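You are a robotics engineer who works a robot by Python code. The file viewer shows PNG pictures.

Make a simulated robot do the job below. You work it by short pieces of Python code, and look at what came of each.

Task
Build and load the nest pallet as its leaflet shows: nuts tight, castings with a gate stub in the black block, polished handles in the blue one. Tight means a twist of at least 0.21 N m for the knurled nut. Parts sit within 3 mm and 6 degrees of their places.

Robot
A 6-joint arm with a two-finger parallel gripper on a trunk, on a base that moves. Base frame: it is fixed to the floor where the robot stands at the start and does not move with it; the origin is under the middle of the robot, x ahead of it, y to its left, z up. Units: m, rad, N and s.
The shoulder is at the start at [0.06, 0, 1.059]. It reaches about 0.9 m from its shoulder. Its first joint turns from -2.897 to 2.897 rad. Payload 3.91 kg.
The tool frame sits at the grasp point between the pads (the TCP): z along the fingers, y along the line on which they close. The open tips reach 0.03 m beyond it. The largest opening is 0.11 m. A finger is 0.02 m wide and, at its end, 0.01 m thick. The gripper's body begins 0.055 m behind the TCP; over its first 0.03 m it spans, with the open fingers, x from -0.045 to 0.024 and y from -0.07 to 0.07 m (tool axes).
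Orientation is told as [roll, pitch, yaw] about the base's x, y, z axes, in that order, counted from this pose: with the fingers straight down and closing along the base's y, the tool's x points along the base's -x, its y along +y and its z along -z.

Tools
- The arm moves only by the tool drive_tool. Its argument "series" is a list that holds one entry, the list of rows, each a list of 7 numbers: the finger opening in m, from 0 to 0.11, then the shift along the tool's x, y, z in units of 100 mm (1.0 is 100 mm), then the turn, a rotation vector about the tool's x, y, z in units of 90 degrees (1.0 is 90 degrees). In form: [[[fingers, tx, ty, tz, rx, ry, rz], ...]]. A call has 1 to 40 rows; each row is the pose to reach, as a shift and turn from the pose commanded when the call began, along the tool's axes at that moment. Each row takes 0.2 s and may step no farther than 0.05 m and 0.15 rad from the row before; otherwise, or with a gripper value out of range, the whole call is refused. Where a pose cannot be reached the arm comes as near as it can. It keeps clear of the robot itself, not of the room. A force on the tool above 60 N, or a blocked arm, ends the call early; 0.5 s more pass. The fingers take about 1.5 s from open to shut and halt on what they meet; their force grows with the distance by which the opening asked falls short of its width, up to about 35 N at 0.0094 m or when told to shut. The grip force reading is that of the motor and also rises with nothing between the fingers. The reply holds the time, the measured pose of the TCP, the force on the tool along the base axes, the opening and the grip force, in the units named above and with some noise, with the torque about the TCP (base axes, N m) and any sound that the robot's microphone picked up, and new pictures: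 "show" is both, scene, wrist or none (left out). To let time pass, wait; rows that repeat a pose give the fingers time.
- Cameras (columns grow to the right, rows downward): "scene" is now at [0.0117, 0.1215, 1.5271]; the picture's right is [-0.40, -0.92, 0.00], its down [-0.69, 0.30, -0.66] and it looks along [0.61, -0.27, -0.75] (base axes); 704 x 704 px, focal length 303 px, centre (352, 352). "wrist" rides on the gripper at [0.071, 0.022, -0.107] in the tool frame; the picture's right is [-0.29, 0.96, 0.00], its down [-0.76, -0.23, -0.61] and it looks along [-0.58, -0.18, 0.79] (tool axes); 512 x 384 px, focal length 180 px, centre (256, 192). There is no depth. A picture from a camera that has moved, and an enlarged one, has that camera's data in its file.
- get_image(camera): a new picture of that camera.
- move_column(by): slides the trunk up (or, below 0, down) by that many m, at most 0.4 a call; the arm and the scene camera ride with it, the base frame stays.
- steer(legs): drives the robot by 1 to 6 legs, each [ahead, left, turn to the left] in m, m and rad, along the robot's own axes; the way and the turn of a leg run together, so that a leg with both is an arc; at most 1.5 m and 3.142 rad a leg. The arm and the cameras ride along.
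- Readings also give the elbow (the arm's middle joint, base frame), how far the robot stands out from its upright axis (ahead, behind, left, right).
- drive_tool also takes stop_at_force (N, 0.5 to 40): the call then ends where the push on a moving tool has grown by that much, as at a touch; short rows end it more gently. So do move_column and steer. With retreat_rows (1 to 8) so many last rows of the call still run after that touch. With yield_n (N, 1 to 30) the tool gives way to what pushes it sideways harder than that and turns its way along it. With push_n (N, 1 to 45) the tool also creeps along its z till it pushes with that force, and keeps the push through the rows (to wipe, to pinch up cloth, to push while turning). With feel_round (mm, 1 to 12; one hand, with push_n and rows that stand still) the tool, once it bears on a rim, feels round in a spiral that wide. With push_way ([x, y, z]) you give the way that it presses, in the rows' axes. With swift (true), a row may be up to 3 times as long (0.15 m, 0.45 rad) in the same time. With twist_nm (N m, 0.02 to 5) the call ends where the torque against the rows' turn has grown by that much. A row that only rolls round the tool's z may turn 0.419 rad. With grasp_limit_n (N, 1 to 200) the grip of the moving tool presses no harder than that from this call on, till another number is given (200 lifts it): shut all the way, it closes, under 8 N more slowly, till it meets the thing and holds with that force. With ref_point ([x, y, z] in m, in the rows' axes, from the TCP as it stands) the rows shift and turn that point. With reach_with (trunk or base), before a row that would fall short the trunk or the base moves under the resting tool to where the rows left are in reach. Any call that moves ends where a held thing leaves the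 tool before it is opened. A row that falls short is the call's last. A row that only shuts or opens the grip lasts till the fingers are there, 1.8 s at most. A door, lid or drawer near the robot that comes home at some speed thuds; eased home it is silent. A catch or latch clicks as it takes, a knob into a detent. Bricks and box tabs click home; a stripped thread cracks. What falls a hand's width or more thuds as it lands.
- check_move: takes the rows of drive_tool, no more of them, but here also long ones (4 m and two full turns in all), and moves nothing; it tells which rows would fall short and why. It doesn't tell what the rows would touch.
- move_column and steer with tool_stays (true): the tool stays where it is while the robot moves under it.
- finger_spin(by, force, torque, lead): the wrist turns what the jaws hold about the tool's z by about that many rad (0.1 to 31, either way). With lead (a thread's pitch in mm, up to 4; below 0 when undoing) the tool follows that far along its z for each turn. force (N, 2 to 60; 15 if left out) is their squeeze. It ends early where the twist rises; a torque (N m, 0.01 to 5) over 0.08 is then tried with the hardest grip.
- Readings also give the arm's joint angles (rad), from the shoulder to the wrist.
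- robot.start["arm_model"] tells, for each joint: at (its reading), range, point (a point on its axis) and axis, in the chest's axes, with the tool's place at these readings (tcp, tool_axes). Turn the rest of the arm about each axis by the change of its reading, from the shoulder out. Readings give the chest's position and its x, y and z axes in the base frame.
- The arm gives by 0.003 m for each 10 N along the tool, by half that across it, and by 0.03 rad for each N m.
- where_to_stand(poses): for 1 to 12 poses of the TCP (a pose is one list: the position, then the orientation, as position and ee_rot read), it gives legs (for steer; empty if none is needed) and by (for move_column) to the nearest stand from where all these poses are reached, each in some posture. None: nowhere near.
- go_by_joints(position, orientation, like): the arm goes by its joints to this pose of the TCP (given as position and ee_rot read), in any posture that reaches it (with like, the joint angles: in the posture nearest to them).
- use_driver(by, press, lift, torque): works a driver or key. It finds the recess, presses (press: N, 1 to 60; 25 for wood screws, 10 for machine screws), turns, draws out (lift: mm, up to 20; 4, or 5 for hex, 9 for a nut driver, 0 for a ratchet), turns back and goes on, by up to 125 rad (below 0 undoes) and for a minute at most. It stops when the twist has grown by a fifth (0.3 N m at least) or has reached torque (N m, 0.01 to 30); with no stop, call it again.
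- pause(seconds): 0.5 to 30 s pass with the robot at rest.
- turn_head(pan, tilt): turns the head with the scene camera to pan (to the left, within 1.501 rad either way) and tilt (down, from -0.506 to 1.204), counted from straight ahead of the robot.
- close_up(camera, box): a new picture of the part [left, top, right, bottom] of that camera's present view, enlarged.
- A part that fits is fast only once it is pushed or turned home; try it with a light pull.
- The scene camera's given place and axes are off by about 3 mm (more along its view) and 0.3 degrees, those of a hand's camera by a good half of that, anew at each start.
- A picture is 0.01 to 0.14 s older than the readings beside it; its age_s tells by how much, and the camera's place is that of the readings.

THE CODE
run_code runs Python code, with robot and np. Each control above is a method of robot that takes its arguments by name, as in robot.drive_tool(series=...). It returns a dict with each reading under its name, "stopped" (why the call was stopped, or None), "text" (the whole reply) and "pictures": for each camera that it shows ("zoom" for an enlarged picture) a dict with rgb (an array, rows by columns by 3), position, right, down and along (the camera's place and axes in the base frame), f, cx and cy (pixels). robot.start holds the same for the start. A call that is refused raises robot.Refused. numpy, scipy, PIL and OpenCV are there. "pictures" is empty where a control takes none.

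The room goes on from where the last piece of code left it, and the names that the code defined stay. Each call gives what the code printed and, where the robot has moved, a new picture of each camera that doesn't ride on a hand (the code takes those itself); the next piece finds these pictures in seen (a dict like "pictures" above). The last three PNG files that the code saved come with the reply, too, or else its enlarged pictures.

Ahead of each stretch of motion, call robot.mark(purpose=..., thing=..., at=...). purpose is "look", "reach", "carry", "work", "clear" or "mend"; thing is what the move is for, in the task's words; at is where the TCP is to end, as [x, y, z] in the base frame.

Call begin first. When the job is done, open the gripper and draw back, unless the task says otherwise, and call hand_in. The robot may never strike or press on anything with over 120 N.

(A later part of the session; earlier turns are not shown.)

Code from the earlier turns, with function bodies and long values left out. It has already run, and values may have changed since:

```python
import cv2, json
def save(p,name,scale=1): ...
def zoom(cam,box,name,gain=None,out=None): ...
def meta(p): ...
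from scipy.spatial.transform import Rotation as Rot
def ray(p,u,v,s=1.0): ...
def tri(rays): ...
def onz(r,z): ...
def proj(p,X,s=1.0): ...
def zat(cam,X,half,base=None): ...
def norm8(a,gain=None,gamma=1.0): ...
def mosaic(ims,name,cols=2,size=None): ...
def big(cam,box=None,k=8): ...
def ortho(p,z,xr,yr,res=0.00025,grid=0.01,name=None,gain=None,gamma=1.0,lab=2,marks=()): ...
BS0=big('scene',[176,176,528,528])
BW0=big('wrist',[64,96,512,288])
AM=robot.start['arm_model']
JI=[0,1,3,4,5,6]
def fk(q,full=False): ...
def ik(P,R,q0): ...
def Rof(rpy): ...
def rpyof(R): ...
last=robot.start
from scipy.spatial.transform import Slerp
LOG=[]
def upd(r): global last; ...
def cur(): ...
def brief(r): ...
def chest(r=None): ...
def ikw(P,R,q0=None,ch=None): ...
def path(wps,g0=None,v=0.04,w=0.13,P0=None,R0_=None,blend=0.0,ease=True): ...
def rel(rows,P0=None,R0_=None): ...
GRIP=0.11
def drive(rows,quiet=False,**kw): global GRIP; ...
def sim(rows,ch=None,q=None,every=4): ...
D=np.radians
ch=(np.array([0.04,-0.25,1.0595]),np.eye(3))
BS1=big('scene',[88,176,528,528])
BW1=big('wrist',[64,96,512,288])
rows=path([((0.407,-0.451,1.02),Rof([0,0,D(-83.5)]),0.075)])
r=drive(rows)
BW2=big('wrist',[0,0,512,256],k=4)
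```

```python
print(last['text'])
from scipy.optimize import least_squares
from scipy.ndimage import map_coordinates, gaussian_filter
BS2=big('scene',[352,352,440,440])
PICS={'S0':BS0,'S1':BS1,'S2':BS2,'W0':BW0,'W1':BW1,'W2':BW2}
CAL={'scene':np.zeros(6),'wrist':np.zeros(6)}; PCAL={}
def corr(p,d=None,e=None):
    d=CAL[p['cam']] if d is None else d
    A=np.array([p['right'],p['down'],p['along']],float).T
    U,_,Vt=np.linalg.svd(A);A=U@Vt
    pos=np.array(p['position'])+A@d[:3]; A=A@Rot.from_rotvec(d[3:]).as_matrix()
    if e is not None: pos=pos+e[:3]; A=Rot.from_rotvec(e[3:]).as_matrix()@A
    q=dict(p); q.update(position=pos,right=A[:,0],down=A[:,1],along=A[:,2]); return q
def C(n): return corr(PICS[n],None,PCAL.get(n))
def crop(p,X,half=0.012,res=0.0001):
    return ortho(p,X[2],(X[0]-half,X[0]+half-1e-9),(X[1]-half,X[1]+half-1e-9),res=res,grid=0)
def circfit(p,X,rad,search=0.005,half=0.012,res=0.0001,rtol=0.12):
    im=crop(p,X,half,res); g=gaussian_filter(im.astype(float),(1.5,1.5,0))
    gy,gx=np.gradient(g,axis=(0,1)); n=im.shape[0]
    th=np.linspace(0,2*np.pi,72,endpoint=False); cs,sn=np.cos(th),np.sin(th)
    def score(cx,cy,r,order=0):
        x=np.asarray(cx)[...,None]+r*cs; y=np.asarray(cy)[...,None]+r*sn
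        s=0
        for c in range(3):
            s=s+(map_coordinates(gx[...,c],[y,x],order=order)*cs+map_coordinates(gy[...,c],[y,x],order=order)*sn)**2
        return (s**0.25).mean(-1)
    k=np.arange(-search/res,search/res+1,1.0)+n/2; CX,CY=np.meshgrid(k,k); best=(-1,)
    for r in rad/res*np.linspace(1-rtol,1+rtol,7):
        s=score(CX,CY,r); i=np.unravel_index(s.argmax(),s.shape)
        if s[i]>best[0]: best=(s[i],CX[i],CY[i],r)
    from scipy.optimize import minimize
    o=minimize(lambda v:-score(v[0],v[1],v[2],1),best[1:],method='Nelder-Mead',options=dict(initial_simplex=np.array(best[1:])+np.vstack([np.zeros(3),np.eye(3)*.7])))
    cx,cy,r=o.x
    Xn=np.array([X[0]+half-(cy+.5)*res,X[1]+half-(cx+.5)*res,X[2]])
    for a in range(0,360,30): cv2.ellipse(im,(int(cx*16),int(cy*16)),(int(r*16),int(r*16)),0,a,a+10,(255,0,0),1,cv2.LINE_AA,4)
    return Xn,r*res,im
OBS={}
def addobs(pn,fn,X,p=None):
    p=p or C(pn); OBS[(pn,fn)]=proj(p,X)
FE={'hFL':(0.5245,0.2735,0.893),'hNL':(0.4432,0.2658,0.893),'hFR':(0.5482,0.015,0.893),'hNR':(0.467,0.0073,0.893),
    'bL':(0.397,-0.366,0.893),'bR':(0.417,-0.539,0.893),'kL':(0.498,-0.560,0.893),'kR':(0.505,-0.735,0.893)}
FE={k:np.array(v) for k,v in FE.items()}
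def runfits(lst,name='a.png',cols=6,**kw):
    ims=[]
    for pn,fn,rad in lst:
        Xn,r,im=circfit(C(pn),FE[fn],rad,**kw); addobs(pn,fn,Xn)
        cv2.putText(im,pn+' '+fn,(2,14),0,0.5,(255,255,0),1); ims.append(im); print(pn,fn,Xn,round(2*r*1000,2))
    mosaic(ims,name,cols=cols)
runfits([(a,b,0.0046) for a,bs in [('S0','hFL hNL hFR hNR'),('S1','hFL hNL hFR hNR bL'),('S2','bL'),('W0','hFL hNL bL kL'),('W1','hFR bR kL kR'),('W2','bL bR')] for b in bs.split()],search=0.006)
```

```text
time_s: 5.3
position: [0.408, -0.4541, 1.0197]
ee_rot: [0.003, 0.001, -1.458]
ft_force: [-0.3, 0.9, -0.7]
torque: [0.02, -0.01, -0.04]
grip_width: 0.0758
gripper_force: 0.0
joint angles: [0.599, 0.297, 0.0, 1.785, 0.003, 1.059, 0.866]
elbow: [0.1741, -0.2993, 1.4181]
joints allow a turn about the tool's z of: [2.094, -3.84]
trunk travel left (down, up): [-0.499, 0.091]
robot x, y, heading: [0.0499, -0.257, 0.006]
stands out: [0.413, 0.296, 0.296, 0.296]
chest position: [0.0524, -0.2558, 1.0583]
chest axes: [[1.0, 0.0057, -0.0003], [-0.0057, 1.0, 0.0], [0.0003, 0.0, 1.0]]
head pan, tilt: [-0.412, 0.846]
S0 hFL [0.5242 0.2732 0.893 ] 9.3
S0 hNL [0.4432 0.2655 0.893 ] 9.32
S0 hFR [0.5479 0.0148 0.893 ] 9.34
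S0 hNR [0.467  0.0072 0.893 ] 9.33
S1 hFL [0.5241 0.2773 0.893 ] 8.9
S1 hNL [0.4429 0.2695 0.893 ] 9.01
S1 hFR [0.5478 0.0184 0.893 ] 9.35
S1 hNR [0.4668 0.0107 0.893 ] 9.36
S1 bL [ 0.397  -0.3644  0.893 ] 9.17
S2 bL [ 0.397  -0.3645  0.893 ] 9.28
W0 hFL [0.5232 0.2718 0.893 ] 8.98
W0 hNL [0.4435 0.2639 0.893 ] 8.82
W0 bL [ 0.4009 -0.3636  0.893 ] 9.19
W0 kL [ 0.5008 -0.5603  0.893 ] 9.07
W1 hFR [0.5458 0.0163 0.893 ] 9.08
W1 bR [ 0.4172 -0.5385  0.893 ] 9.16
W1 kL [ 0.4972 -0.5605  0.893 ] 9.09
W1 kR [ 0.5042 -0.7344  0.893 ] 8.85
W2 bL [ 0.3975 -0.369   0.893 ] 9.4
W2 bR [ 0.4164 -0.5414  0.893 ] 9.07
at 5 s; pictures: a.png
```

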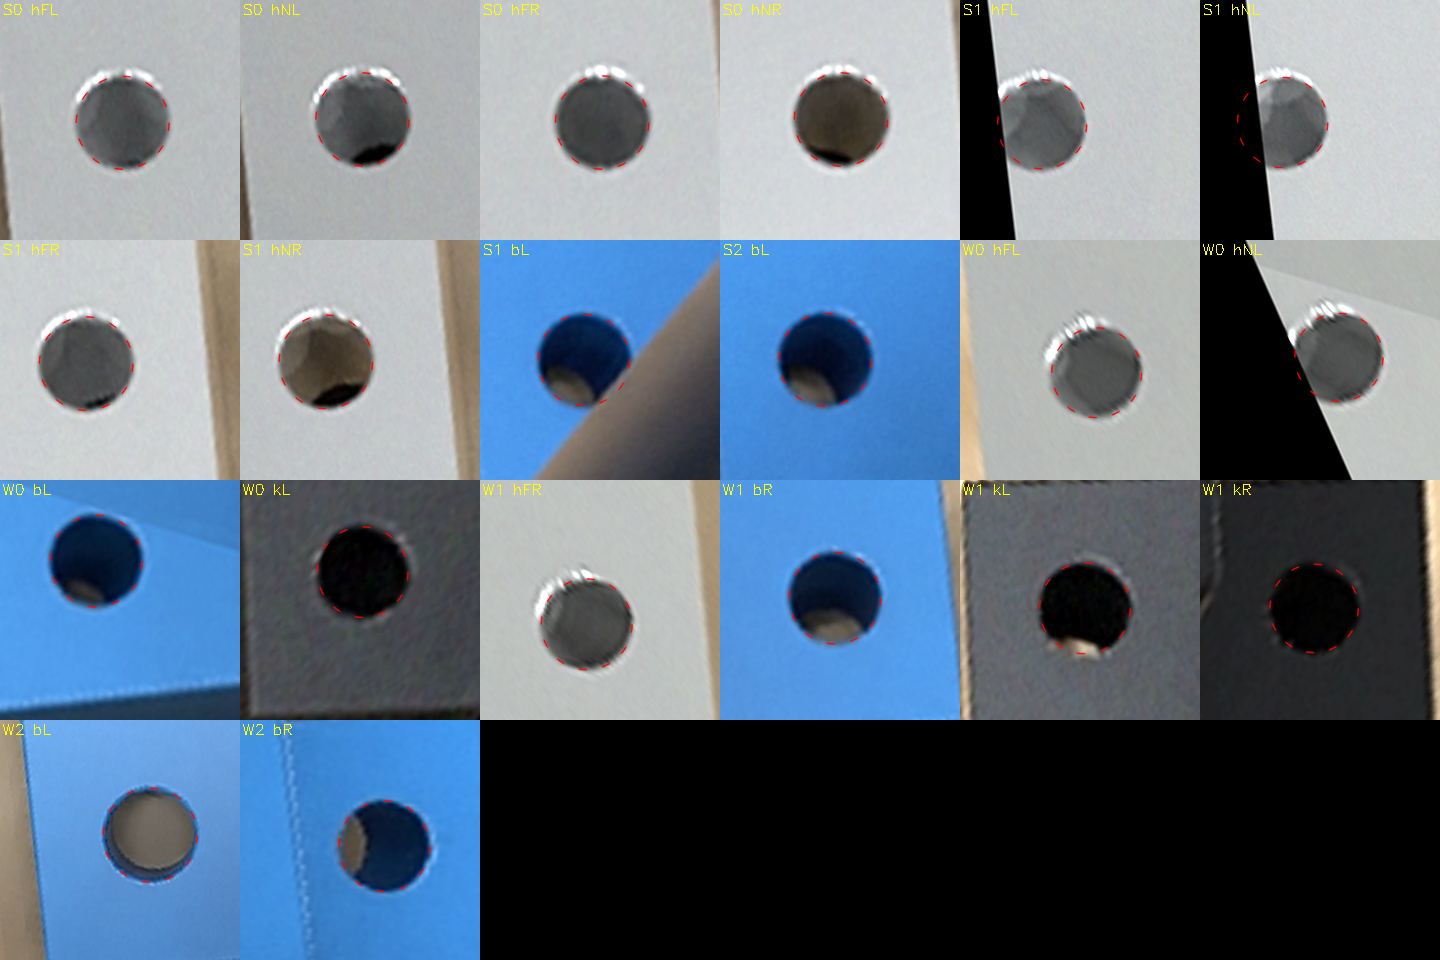

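```python
g=robot.get_image(camera='wrist'); print({k:v for k,v in g.items() if k!='pictures'})
for n,p in PICS.items(): print(n,p['position'],p['right'],p['along'])
def mount(p,r):
    R=Rof(r['ee_rot']);A=np.array([p['right'],p['down'],p['along']]).T
    return R.T@(np.array(p['position'])-r['position']),R.T@A
print(mount(BW0,robot.start)); print(mount(BW1,LOG[0])); print(mount(BW2,LOG[1]))
print(robot.check_move(series=[[[0.075,0,0,0.5,0,0,0]]])['text'])
```

```text
{'stopped': None, 'text': 'taken', 'taken': ''}
S0 [0.0117 0.1215 1.5271] [-0.4008 -0.9162  0.    ] [ 0.6074 -0.2657 -0.7487]
S1 [ 0.0623 -0.1326  1.527 ] [-0.3955 -0.9185  0.0005] [ 0.609  -0.2627 -0.7484]
S2 [ 0.0633 -0.1338  1.5271] [-0.3956 -0.9184  0.0001] [ 0.6086 -0.2622 -0.7489]
W0 [ 0.1254 -0.2423  1.2898] [ 0.2902  0.9569 -0.0021] [ 0.5813 -0.1781 -0.794 ]
W1 [ 0.1771 -0.4966  1.2878] [0.2844 0.9587 0.0004] [ 0.5828 -0.1726 -0.7941]
W2 [ 0.4203 -0.38    1.1269] [ 0.9835 -0.181   0.0002] [-0.1098 -0.5972 -0.7945]
(array([ 0.0712,  0.0236, -0.1082]), array([[-0.2902, -0.7596, -0.5821],
       [ 0.9569, -0.2285, -0.1789],
       [ 0.0028, -0.6089,  0.7932]]))
(array([ 0.072 ,  0.021 , -0.1072]), array([[-0.2892, -0.7601, -0.5819],
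       [ 0.9573, -0.2299, -0.1755],
       [-0.0004, -0.6078,  0.7941]]))
(array([ 0.0724,  0.0209, -0.1071]), array([[-0.2905, -0.7596, -0.5818],
       [ 0.9569, -0.2291, -0.1787],
       [ 0.0024, -0.6087,  0.7934]]))
every row is in reach
at 5 s; pictures: scene
```

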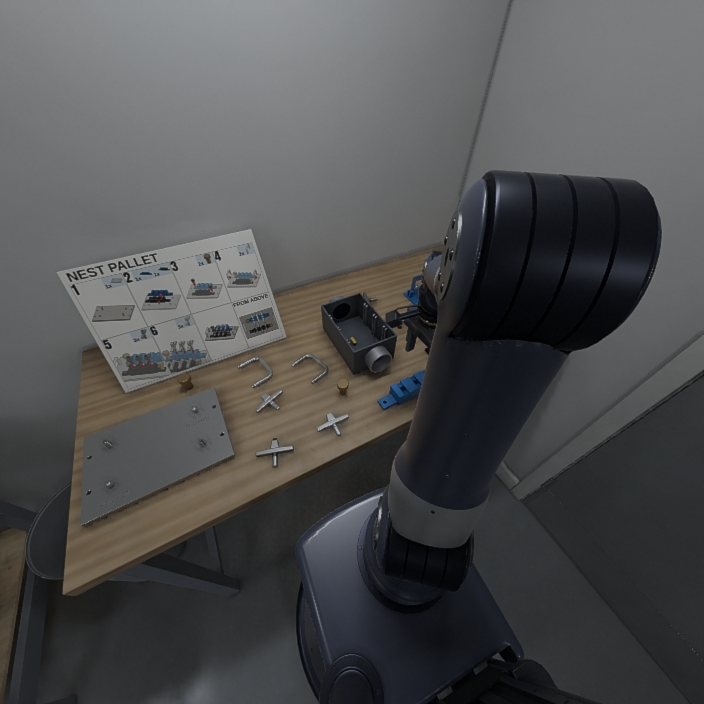

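```python
BS1b=big('scene',[0,352,176,528]); PICS['S2b']=BS1b
for k in [('S1','hFL'),('S1','hNL'),('W0','hNL')]: OBS.pop(k)
runfits([('S2b','hFL',0.0046),('S2b','hNL',0.0046)],name='b.png',search=0.006)
GROUPS=[['hFL','hNL','hFR','hNR'],['bL','bR','kL','kR'],['sFL','sNR'],['pNL','pFR']]
DIST=[]
SIG={}
def BA(verbose=True,pos_sig=0.00015,rot_sig=0.0002):
    fn=sorted({f for _,f in OBS}); pn=sorted({p for p,_ in OBS})
    x0=np.r_[CAL['scene'],CAL['wrist'],np.concatenate([FE[f] for f in fn]),np.concatenate([PCAL.get(p,np.zeros(6)) for p in pn])]
    def unpack(x):
        cal={'scene':x[:6],'wrist':x[6:12]}; F={f:x[12+3*i:15+3*i] for i,f in enumerate(fn)}; o=12+3*len(fn)
        return cal,F,{p:x[o+6*i:o+6*i+6] for i,p in enumerate(pn)}
    def res(x,show=False):
        cal,F,pc=unpack(x); cams={p:corr(PICS[p],cal[PICS[p]['cam']],pc[p]) for p in pn}; out=[]
        for (p,f),uv in OBS.items():
            c=cams[p]; dz=(F[f]-c['position'])@c['along']; e=(proj(c,F[f])-uv)/c['f']*dz
            out.append(e/SIG.get((p,f),0.00015))
            if show and np.linalg.norm(e)>0.00025: print('  ',p,f,np.round(e*1000,2))
        out+= [cal['scene']/np.r_[.003,.003,.005,[.005]*3],cal['wrist']/np.r_[.0017,.0017,.0025,[.003]*3]]
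        for p in pn: out.append(pc[p]/np.r_[[pos_sig]*3,[rot_sig]*3])
        for g in GROUPS:
            zs=np.array([F[f][2] for f in g if f in F])
            if len(zs)>1: out.append((zs-zs.mean())/0.0001)
        for a,b,c,d in DIST:
            if all(k in F for k in (a,b,c,d)): out.append([(np.linalg.norm((F[a]-F[b])[:2])-np.linalg.norm((F[c]-F[d])[:2]))/0.0001])
        return np.concatenate(out)
    o=least_squares(res,x0,loss='soft_l1',f_scale=2.0,x_scale=0.001); cal,F,pc=unpack(o.x)
    CAL.update(cal);FE.update(F);PCAL.update(pc)
    if verbose:
        res(o.x,True); sd=np.sqrt(np.diag(np.linalg.pinv(o.jac.T@o.jac)))
        print('cost',round(o.cost,1),'n',len(OBS)); print('scene',CAL['scene']*1000,'+-',sd[:6]*1000);print('wrist',CAL['wrist']*1000,'+-',sd[6:12]*1000)
        for i,f in enumerate(fn): print(f,F[f],np.round(sd[12+3*i:15+3*i]*1000,2))
DIST.append(('bL','bR','kL','kR'))
BA()
print(np.linalg.norm(FE['bL']-FE['bR']),np.linalg.norm(FE['hFL']-FE['hFR']),np.linalg.norm(FE['hFL']-FE['hNL']))
```

```text
S2b hFL [0.524  0.2776 0.893 ] 9.29
S2b hNL [0.4429 0.2697 0.893 ] 9.34
   W0 kL [ 0.06 -0.33]
cost 17.9 n 19
scene [-0.2437  2.7865  6.307   2.9515  2.7577  0.7197] +- [1.6635 2.0973 2.4747 2.6482 1.9942 1.37  ]
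wrist [-1.0379 -0.0168 -3.1746  4.3329 -3.3329  5.3211] +- [0.6724 1.3705 1.8939 2.2289 2.1092 1.1796]
bL [ 0.3971 -0.3657  0.8926] [0.37 0.51 2.28]
bR [ 0.4148 -0.5398  0.8926] [0.32 0.5  2.28]
hFL [0.5209 0.2677 0.8963] [0.98 1.03 2.78]
hFR [0.5443 0.0127 0.8963] [0.83 0.93 2.78]
hNL [0.441  0.2602 0.8963] [0.93 1.03 2.78]
hNR [0.4643 0.0054 0.8963] [0.79 0.93 2.78]
kL [ 0.4949 -0.5625  0.8927] [0.5  0.56 2.28]
kR [ 0.5005 -0.7373  0.8926] [0.58 0.62 2.28]
0.17504431266022383 0.2560159110381631 0.08024494106614019
at 5 s; pictures: b.png
```

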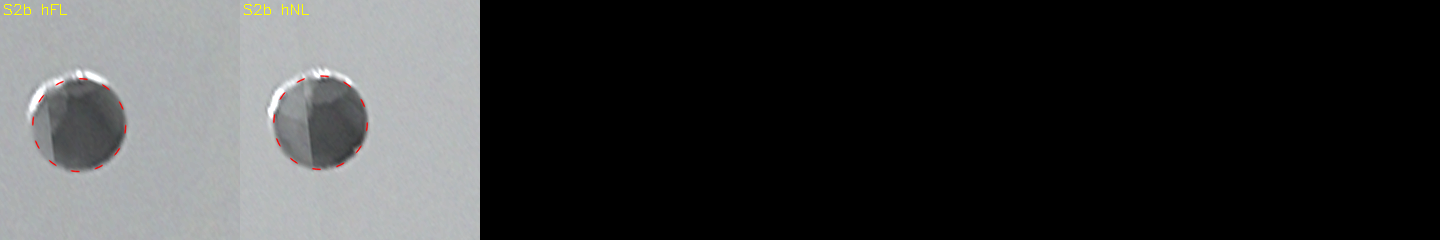

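```python
FE.update({'sFL':np.array([0.5315,0.229,0.921]),'sNR':np.array([0.452,0.046,0.921]),'pNL':np.array([0.439,0.220,0.910]),'pFR':np.array([0.548,0.053,0.910])})
runfits([(a,b,0.0031) for a,bs in [('S0','sFL sNR pNL pFR'),('S2b','sFL pNL'),('S1','sNR pFR'),('W0','sFL sNR pNL')] for b in bs.split()],search=0.004,rtol=0.15)
ims=[ortho(C(n),0.92,(0.37,0.445),(-0.56,-0.34),res=0.00015,grid=0.01) for n in ['S2','W0','W1','W2']]
mosaic(ims,'b.png',cols=1)
```

```text
S0 sFL [0.5311 0.2283 0.921 ] 5.92
S0 sNR [0.4529 0.0446 0.921 ] 5.73
S0 pNL [0.4377 0.2198 0.91  ] 6.0
S0 pFR [0.5477 0.0531 0.91  ] 5.98
S2b sFL [0.5312 0.2282 0.921 ] 5.89
S2b pNL [0.4379 0.2197 0.91  ] 6.01
S1 sNR [0.4532 0.0443 0.921 ] 5.86
S1 pFR [0.5477 0.0533 0.91  ] 6.02
W0 sFL [0.531  0.2278 0.921 ] 5.95
W0 sNR [0.4537 0.0449 0.921 ] 5.87
W0 pNL [0.439  0.2212 0.91  ] 5.17
at 5 s; pictures: a.png
```

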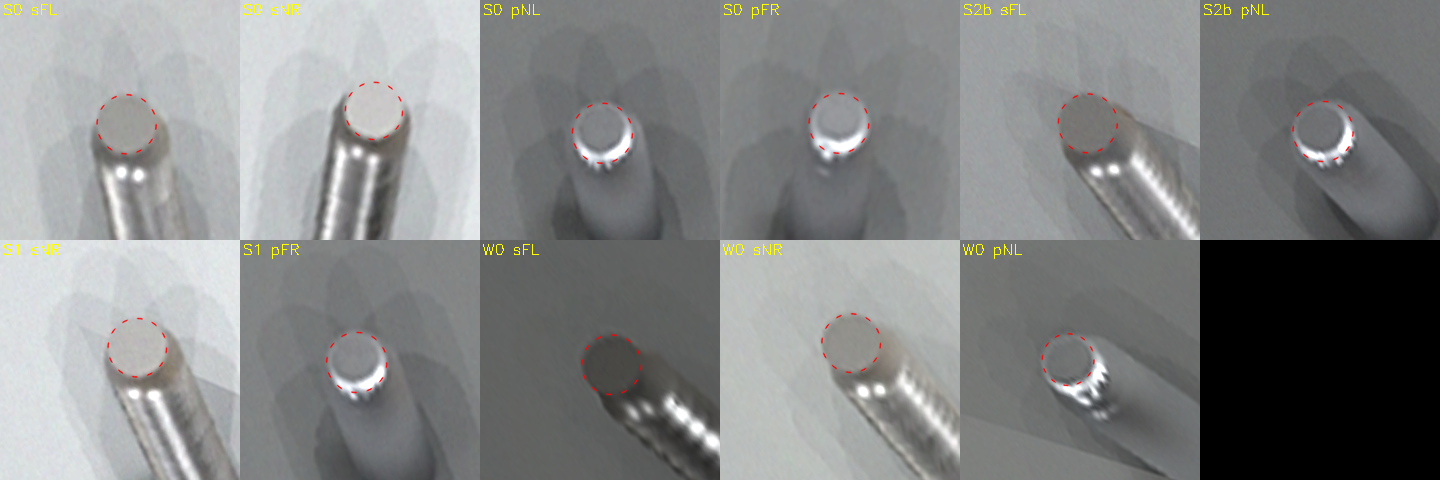

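```python
OBS.pop(('W0','pNL'))
for k in OBS:
    if k[1] in('pNL','pFR'): SIG[k]=0.0003
DIST+= [('bL','bR','sFL','pFR'),('bL','bR','sNR','pNL')]
BA()
print(np.linalg.norm(FE['bL']-FE['bR']),np.linalg.norm(FE['hFL']-FE['hFR']),np.linalg.norm(FE['hFL']-FE['hNL']))
ims=[ortho(C(n),0.92,(0.375,0.44),(-0.56,-0.34),res=0.0002,grid=0.01) for n in ['S2','W0','W1','W2']]
mosaic(ims,'c.png',cols=1)
```

```text
W0 kL [ 0.06 -0.32]
   W1 kR [-0.24  0.14]
   S0 pNL [ 0.22 -0.13]
cost 23.7 n 29
scene [-1.327   1.6005  4.9705  1.0924  2.9202 -0.3488] +- [1.4923 1.8931 1.9361 2.2638 1.8848 1.2255]
wrist [-1.5971 -0.7356 -4.0004  3.1809 -1.0025  4.8492] +- [0.4112 1.3408 1.8464 1.8086 1.0894 0.9955]
bL [ 0.397  -0.3649  0.8924] [0.36 0.34 2.28]
bR [ 0.415  -0.5395  0.8924] [0.32 0.32 2.28]
hFL [0.5195 0.2687 0.8975] [0.88 0.75 2.46]
hFR [0.5431 0.014  0.8975] [0.72 0.64 2.46]
hNL [0.4398 0.2612 0.8975] [0.84 0.73 2.46]
hNR [0.4633 0.0066 0.8975] [0.66 0.6  2.46]
kL [ 0.4953 -0.5618  0.8925] [0.47 0.38 2.28]
kR [ 0.5011 -0.7372  0.8923] [0.57 0.43 2.28]
pFR [0.5461 0.0546 0.9116] [0.85 0.66 2.49]
pNL [0.4364 0.2206 0.9116] [0.84 0.73 2.49]
sFL [0.5301 0.2295 0.9218] [0.81 0.76 2.45]
sNR [0.4524 0.0457 0.9218] [0.63 0.6  2.44]
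0.17552324905137162 0.25581336598308113 0.08004341984132596
at 5 s; pictures: c.png
```

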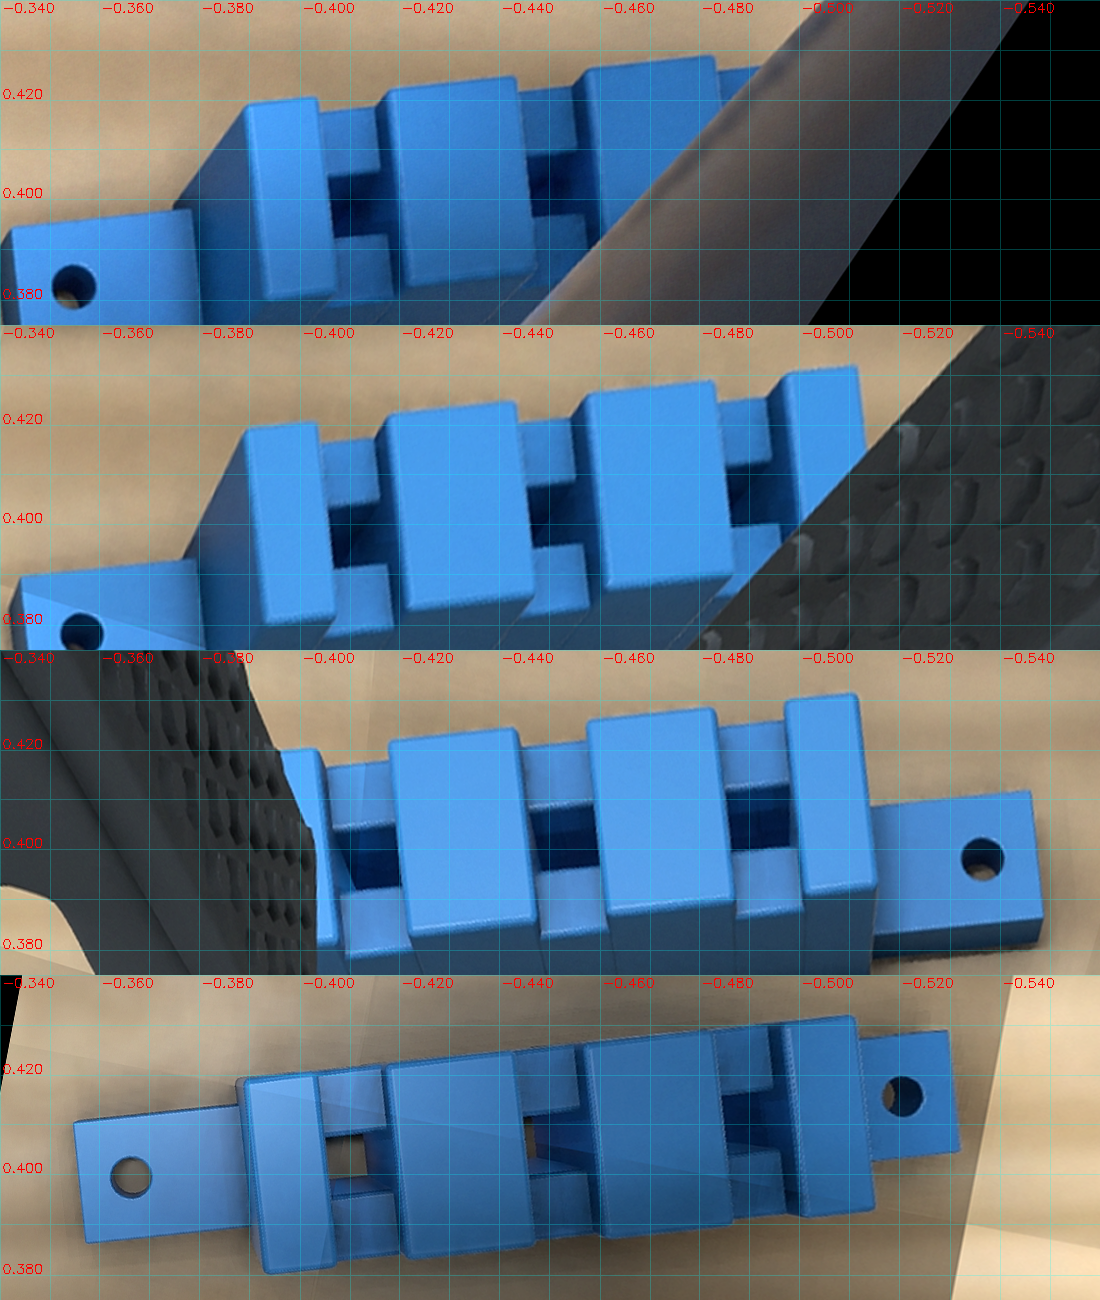

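```python
MP=np.array([0.0714,0.0218,-0.1072]); MR=np.array([[-0.29,-0.7597,-0.5819],[0.957,-0.2292,-0.1775],[0.0,-0.6085,0.7935]])
U,_,Vt=np.linalg.svd(MR); MR=U@Vt
def toolpose(p):
    A=np.array([p['right'],p['down'],p['along']],float).T; U,_,Vt=np.linalg.svd(A);A=U@Vt
    R=A@MR.T; return np.array(p['position'])-R@MP,R
def intool(p):
    q=dict(p); q.update(position=MP,right=MR[:,0],down=MR[:,1],along=MR[:,2]); return corr(q)
def view(p,X,half,out=500,pts=(),lines=(),gain=None,gamma=1.0,ticks=False):
    u,v=proj(p,X); dz=(np.asarray(X)-p['position'])@p['along']; h=half/dz*p['f']; s=out/(2*h)
    M=np.array([[s,0,out/2-s*(u-.5)-.5],[0,s,out/2-s*(v-.5)-.5]])
    im=np.ascontiguousarray(norm8(cv2.warpAffine(np.asarray(p['rgb']),M,(out,out),flags=cv2.INTER_CUBIC),gain,gamma))
    q={k:p[k] for k in('position','right','down','along')}; q.update(f=p['f']*s,cx=(p['cx']-u)*s+out/2,cy=(p['cy']-v)*s+out/2)
    for P in pts:
        a=proj(q,P)-.5; cv2.circle(im,(int(a[0]*16),int(a[1]*16)),32,(255,0,255),-1,cv2.LINE_AA,4)
    for L in lines:
        a=((proj(q,np.array(L))-.5)*16).astype(np.int32); cv2.polylines(im,[a],False,(255,40,40),1,cv2.LINE_AA,4)
    q['rgb']=im; return q
ims=[];VF=[]
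for n,w in [('W1',0.1098),('W2',0.0758)]:
    for sg in(-1,1):
        y=sg*w/2
        q=view(intool(PICS[n]),(0,y,0.02),0.025,600,lines=[[(0.01,y,-0.02),(0.01,y,0.03),(-0.01,y,0.03),(-0.01,y,-0.02)]],gain=2.5); ims.append(q['rgb']);VF.append(q)
mosaic(ims,'a.png')
```

```text
at 5 s; pictures: a.png
```

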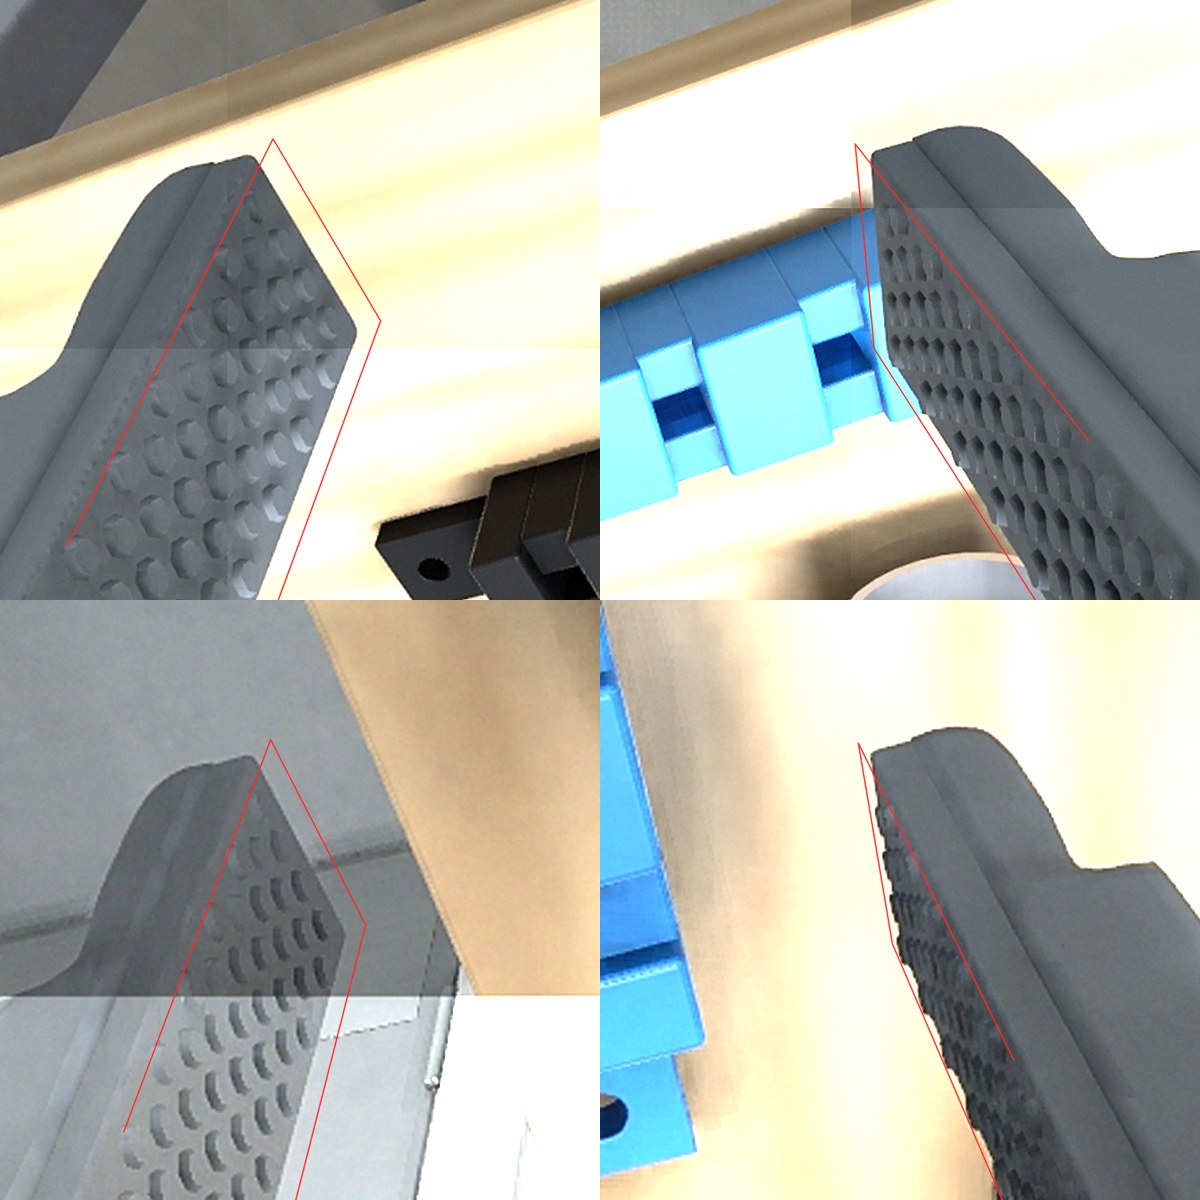

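```python
FOBS=[]
for q,n,w,sg,a,b in zip(VF,['W1','W1','W2','W2'],[.1098,.1098,.0758,.0758],[-1,1,-1,1],[(253,153),(271,153),(251,154),(271,152)],[(359,331),None,(346,333),None]):
    for sx,uv in((1,a),(-1,b)):
        if uv: FOBS.append((np.array([(uv[0]-q['cx'])/q['f'],(uv[1]-q['cy'])/q['f']]),sx,sg,w))
FP=np.array([0.03,0.01,0.0])
EXTRA=[]
def BA(verbose=True,pos_sig=0.00015,rot_sig=0.0002,show=None):
    global FP
    fn=sorted({f for _,f in OBS}); pn=sorted({p for p,_ in OBS})
    x0=np.r_[CAL['scene'],CAL['wrist'],np.concatenate([FE[f] for f in fn]),np.concatenate([PCAL.get(p,np.zeros(6)) for p in pn]),FP]
    def unpack(x):
        cal={'scene':x[:6],'wrist':x[6:12]}; F={f:x[12+3*i:15+3*i] for i,f in enumerate(fn)}; o=12+3*len(fn)
        return cal,F,{p:x[o+6*i:o+6*i+6] for i,p in enumerate(pn)}
    def res(x,show=False):
        cal,F,pc=unpack(x); cams={p:corr(PICS[p],cal[PICS[p]['cam']],pc[p]) for p in pn}; out=[]
        for (p,f),uv in OBS.items():
            c=cams[p]; dz=(F[f]-c['position'])@c['along']; e=(proj(c,F[f])-uv)/c['f']*dz
            out.append(e/SIG.get((p,f),0.00015))
            if show and np.linalg.norm(e)>0.0003: print('  ',p,f,np.round(e*1000,2))
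        ct=corr(dict(position=MP,right=MR[:,0],down=MR[:,1],along=MR[:,2],f=1,cx=0,cy=0),cal['wrist']); fp=x[-3:]
        for uv,sx,sg,w in FOBS:
            e=(proj(ct,[sx*fp[1],sg*(w/2+fp[2]),fp[0]])-uv)*0.16; out.append(e/0.0002)
            if show and np.linalg.norm(e)>0.0003: print('   finger',sx,sg,w,np.round(e*1000,2))
        out.append((fp-[0.03,0.01,0])/[0.001,0.0005,0.0004])
        out+= [cal['scene']/np.r_[.003,.003,.005,[.005]*3],cal['wrist']/np.r_[.0017,.0017,.0025,[.003]*3]]
        for p in pn: out.append(pc[p]/np.r_[[pos_sig]*3,[rot_sig]*3]/PICS[p].get('loose',1))
        for g in GROUPS:
            zs=np.array([F[f][2] for f in g if f in F])
            if len(zs)>1: out.append((zs-zs.mean())/0.0001)
        for a,b,c,d in DIST:
            if all(k in F for k in (a,b,c,d)): out.append([(np.linalg.norm((F[a]-F[b])[:2])-np.linalg.norm((F[c]-F[d])[:2]))/0.0001])
        for fx in EXTRA: out.append(np.atleast_1d(fx(F)))
        return np.concatenate(out)
    o=least_squares(res,x0,loss='soft_l1',f_scale=2.0,x_scale=0.001); cal,F,pc=unpack(o.x)
    CAL.update(cal);FE.update(F);PCAL.update(pc);FP=o.x[-3:]
    if verbose:
        res(o.x,True); sd=np.sqrt(np.diag(np.linalg.pinv(o.jac.T@o.jac)))
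        print('cost',round(o.cost,1),'n',len(OBS),'FP',FP); print('scene',CAL['scene']*1000,'+-',sd[:6]*1000);print('wrist',CAL['wrist']*1000,'+-',sd[6:12]*1000)
        for i,f in enumerate(fn):
            if show is None or f in show: print(f,F[f],np.round(sd[12+3*i:15+3*i]*1000,2))
        print({p:np.round(pc[p]*1000,1).tolist() for p in pn if np.abs(pc[p]).max()>0.0003})
BA()
print(np.linalg.norm(FE['bL']-FE['bR']),np.linalg.norm(FE['hFL']-FE['hFR']),np.linalg.norm(FE['hFL']-FE['hNL']))
print(toolpose(BW2)[0],rpyof(toolpose(BW2)[1]))
```

```text
W0 kL [ 0.08 -0.4 ]
cost 29.7 n 29 FP [0.0297 0.0096 0.001 ]
scene [-2.1112  1.8163  6.6353 -0.1072  3.807  -1.2636] +- [1.4764 1.6049 1.2987 2.191  1.8689 1.148 ]
wrist [-1.0468 -1.5187 -2.5926  3.4455 -1.9479  4.1141] +- [0.1878 0.6037 1.0384 1.5734 0.9305 0.9077]
bL [ 0.3972 -0.3649  0.8908] [0.26 0.3  1.23]
bR [ 0.4153 -0.5395  0.8907] [0.25 0.3  1.22]
hFL [0.5196 0.2687 0.8952] [0.75 0.69 1.52]
hFR [0.5433 0.014  0.8952] [0.59 0.58 1.51]
hNL [0.44   0.2612 0.8952] [0.7  0.67 1.51]
hNR [0.4636 0.0066 0.8952] [0.54 0.54 1.51]
kL [ 0.4955 -0.5619  0.8908] [0.4  0.36 1.23]
kR [ 0.5015 -0.7373  0.8907] [0.49 0.42 1.23]
pFR [0.5463 0.0546 0.9094] [0.75 0.6  1.58]
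pNL [0.4366 0.2206 0.9094] [0.72 0.67 1.58]
sFL [0.5302 0.2294 0.9196] [0.7 0.7 1.5]
sNR [0.4526 0.0458 0.9196] [0.54 0.54 1.48]
{'W1': [0.2, -0.1, 0.4, -0.2, -0.3, 0.0]}
0.1755249283875267 0.255809606964828 0.07996342095838303
[ 0.4068 -0.4532  1.0196] [ 0.0013  0.0013 -1.4586]
at 5 s; pictures: none, as the robot has not moved
```

```python
PAIRS=[(BW1,LOG[0]),(BW2,LOG[1])]
WP=None
def look():
    global WP
    WP=robot.get_image(camera='wrist')['pictures']['wrist']; WP['cam']='wrist'; return WP
def cur(): return toolpose(WP)
def drive(rows,quiet=False,**kw):
    global GRIP
    r=upd(robot.drive_tool(series=[rel(rows)],**kw)); GRIP=rows[-1][2]
    look(); PAIRS.append((meta(WP),LOG[-1]))
    if not quiet:
        brief(r); P,R=cur(); print('  pose',P,np.degrees(rpyof(R)).round(2),'err mm',np.round((P-rows[-1][0])*1000,2),'deg',np.degrees(Rot.from_matrix(R@rows[-1][1].T).as_rotvec()).round(2))
    return r
look()
def yawof(a,b): d=a-b; return np.arctan2(d[1],d[0])
cb=(FE['bL']+FE['bR'])/2; yb=yawof(FE['bR'],FE['bL']); print(cb,np.degrees(yb))
Rg=Rof([0,0,yb]); Pg=np.r_[cb[:2],0.923]
robot.mark(purpose='reach',thing='blue block',at=Pg.tolist())
rows=path([(np.r_[cb[:2],0.97],Rg,0.062),(Pg,Rg,0.056)],v=0.03)
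rows+= [(Pg,Rg,0.0)]
r=drive(rows)
PICS['W3']=big('wrist',[128,0,384,288],k=4); save(PICS['W3']['base'],'w.png',2)
```

```text
[ 0.4062 -0.4522  0.8907] -84.09140342191226
{'stopped': None, 'time_s': 7.9, 'position': [0.404, -0.4542, 0.9241], 'ee_rot': [-0.001, 0.0, -1.465], 'ft_force': [-0.2, 0.2, 1.5], 'torque': [0.12, 0.05, 0.04], 'grip_width': 0.0397, 'gripper_force': 34.4, 'joint angles': [0.599, 0.49, 0.0, 1.895, -0.002, 0.757, 0.874]}
  | joints allow a turn about the tool's z of: [2.094, -3.84]
  pose [ 0.4041 -0.4515  0.9233] [ -0.03   0.06 -84.06] err mm [-2.08  0.76  0.34] deg [0.06 0.04 0.03]
at 8 s; pictures: scene, w.png
```

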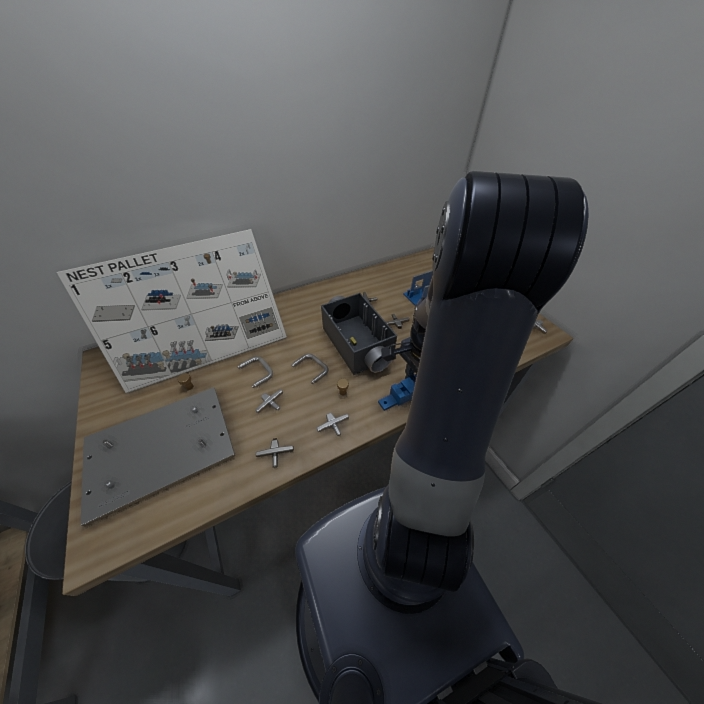

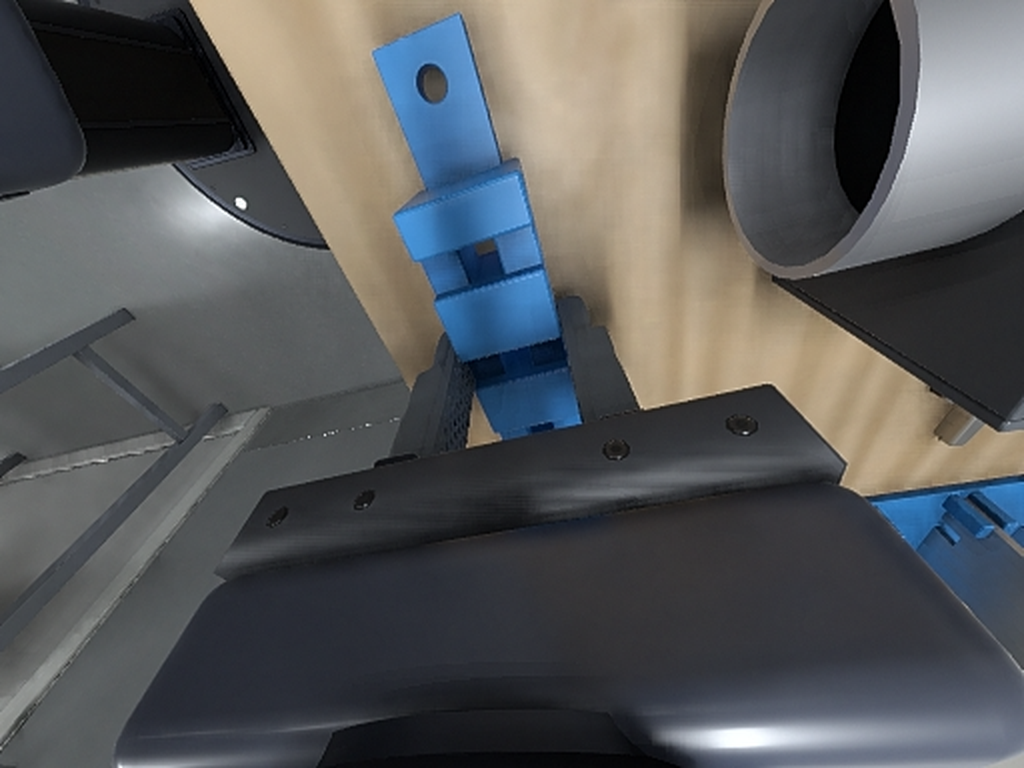

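```python
Xn,rr,im=circfit(C('W3'),FE['bL'],0.0046); P,R=cur(); print(Xn,rr*2,'in tool',R.T@(Xn-P))
HB=R.T@(Xn-P)
cp=(FE['sFL']+FE['pFR'])/2; yp=yawof(FE['pFR'],FE['sFL']); print(cp,np.degrees(yp))
Rp=Rof([0,0,yp])
robot.mark(purpose='carry',thing='blue block',at=[cp[0],cp[1],0.936])
rows=path([(P+[0,0,0.085],R,0),((0.42,-0.22,1.02),Rp,0),((cp[0]-0.01,cp[1]-0.04,1.0),Rp,0),((cp[0],cp[1],0.972),Rp,0)],v=0.04,blend=1.2)
sim(rows)
r=drive(rows)
PICS['W4']=big('wrist',[128,0,384,192],k=4); save(PICS['W4']['base'],'w.png',2)
PICS['S4']=big('scene',[0,352,264,528])
```

```text
[ 0.3954 -0.3645  0.8908] 0.009298057558432583 in tool [0.0873 0.0003 0.0327]
[0.5382 0.142  0.9145] -84.72666637274142
0 [ 0.4041 -0.4515  0.9426] [0.6  0.44 1.89 0.   0.81 0.87]  
4 [ 0.4102 -0.3633  1.0128] [0.35 0.21 1.92 0.   1.02 1.12]  
8 [ 0.4255 -0.2106  1.0184] [-0.14  0.2   1.91 -0.    1.03  1.62]  
12 [ 0.4724 -0.0643  1.0103] [-0.48  0.43  1.63 -0.    1.08  1.97]  
16 [0.5208 0.081  0.9988] [-0.68  0.74  1.18 -0.    1.22  2.17]  
19 [0.5382 0.142  0.972 ] [-0.75  0.91  0.95 -0.    1.27  2.23]  
max joint step 0.13
{'stopped': None, 'time_s': 12.9, 'position': [0.5393, 0.1416, 0.9729], 'ee_rot': [-0.003, -0.004, -1.476], 'ft_force': [-0.5, 0.0, -1.7], 'torque': [0.0, -0.01, 0.0], 'grip_width': 0.0397, 'gripper_force': 34.8, 'joint angles': [-0.744, 0.913, 0.0, 0.955, -0.002, 1.278, 2.225]}
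  | joints allow a turn about the tool's z of: [0.698, -5.236]
  pose [0.5386 0.1418 0.9713] [ -0.16  -0.23 -84.59] err mm [ 0.33 -0.18 -0.75] deg [-0.25  0.13  0.13]
at 13 s; pictures: scene, w.png
```

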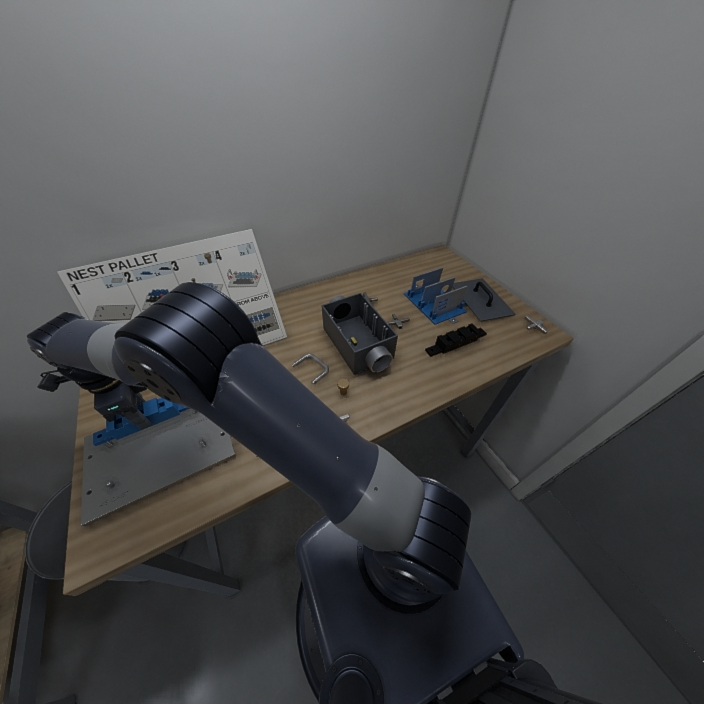

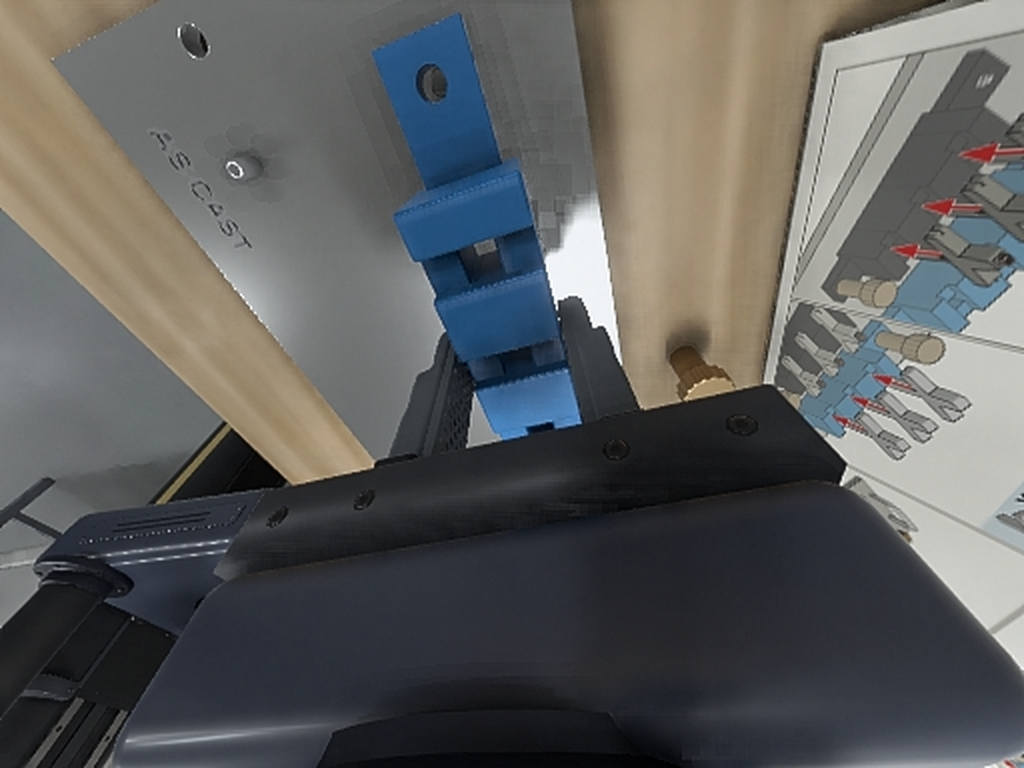

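```python
PICS['S5']=big('scene',[352,264,616,440])
runfits([('W4','hNL',0.0046),('S5','kL',0.0046),('S5','kR',0.0046),('S4','hNL',0.0046)],search=0.004)
P,R=cur()
q1=view(C('W4'),P+R@HB,0.012,500,pts=[P+R@HB,FE['sFL']],gamma=0.8)
q2=view(C('W4'),FE['pNL'],0.012,500,pts=[FE['pNL']],gamma=0.8)
q3=view(C('S4'),P+R@HB,0.03,500,pts=[P+R@HB,FE['sFL']],gamma=0.8)
mosaic([q1['rgb'],q2['rgb'],q3['rgb']],'b.png',cols=3)
ortho(C('S5'),0.893,(0.36,0.86),(-1.0,-0.40),res=0.0004,grid=0.02,name='c.png',gamma=0.7)
```

```text
code7:10: RuntimeWarning: divide by zero encountered in scalar divide
  if gain is None: gain=min(4.0,240/np.percentile(a,99.5))
W4 hNL [0.4439 0.2652 0.8952] 8.1
S5 kL [ 0.4962 -0.5626  0.8908] 9.14
S5 kR [ 0.5029 -0.7353  0.8907] 8.02
S4 hNL [0.44   0.2612 0.8952] 9.19
at 13 s; pictures: a.png, b.png, c.png
```

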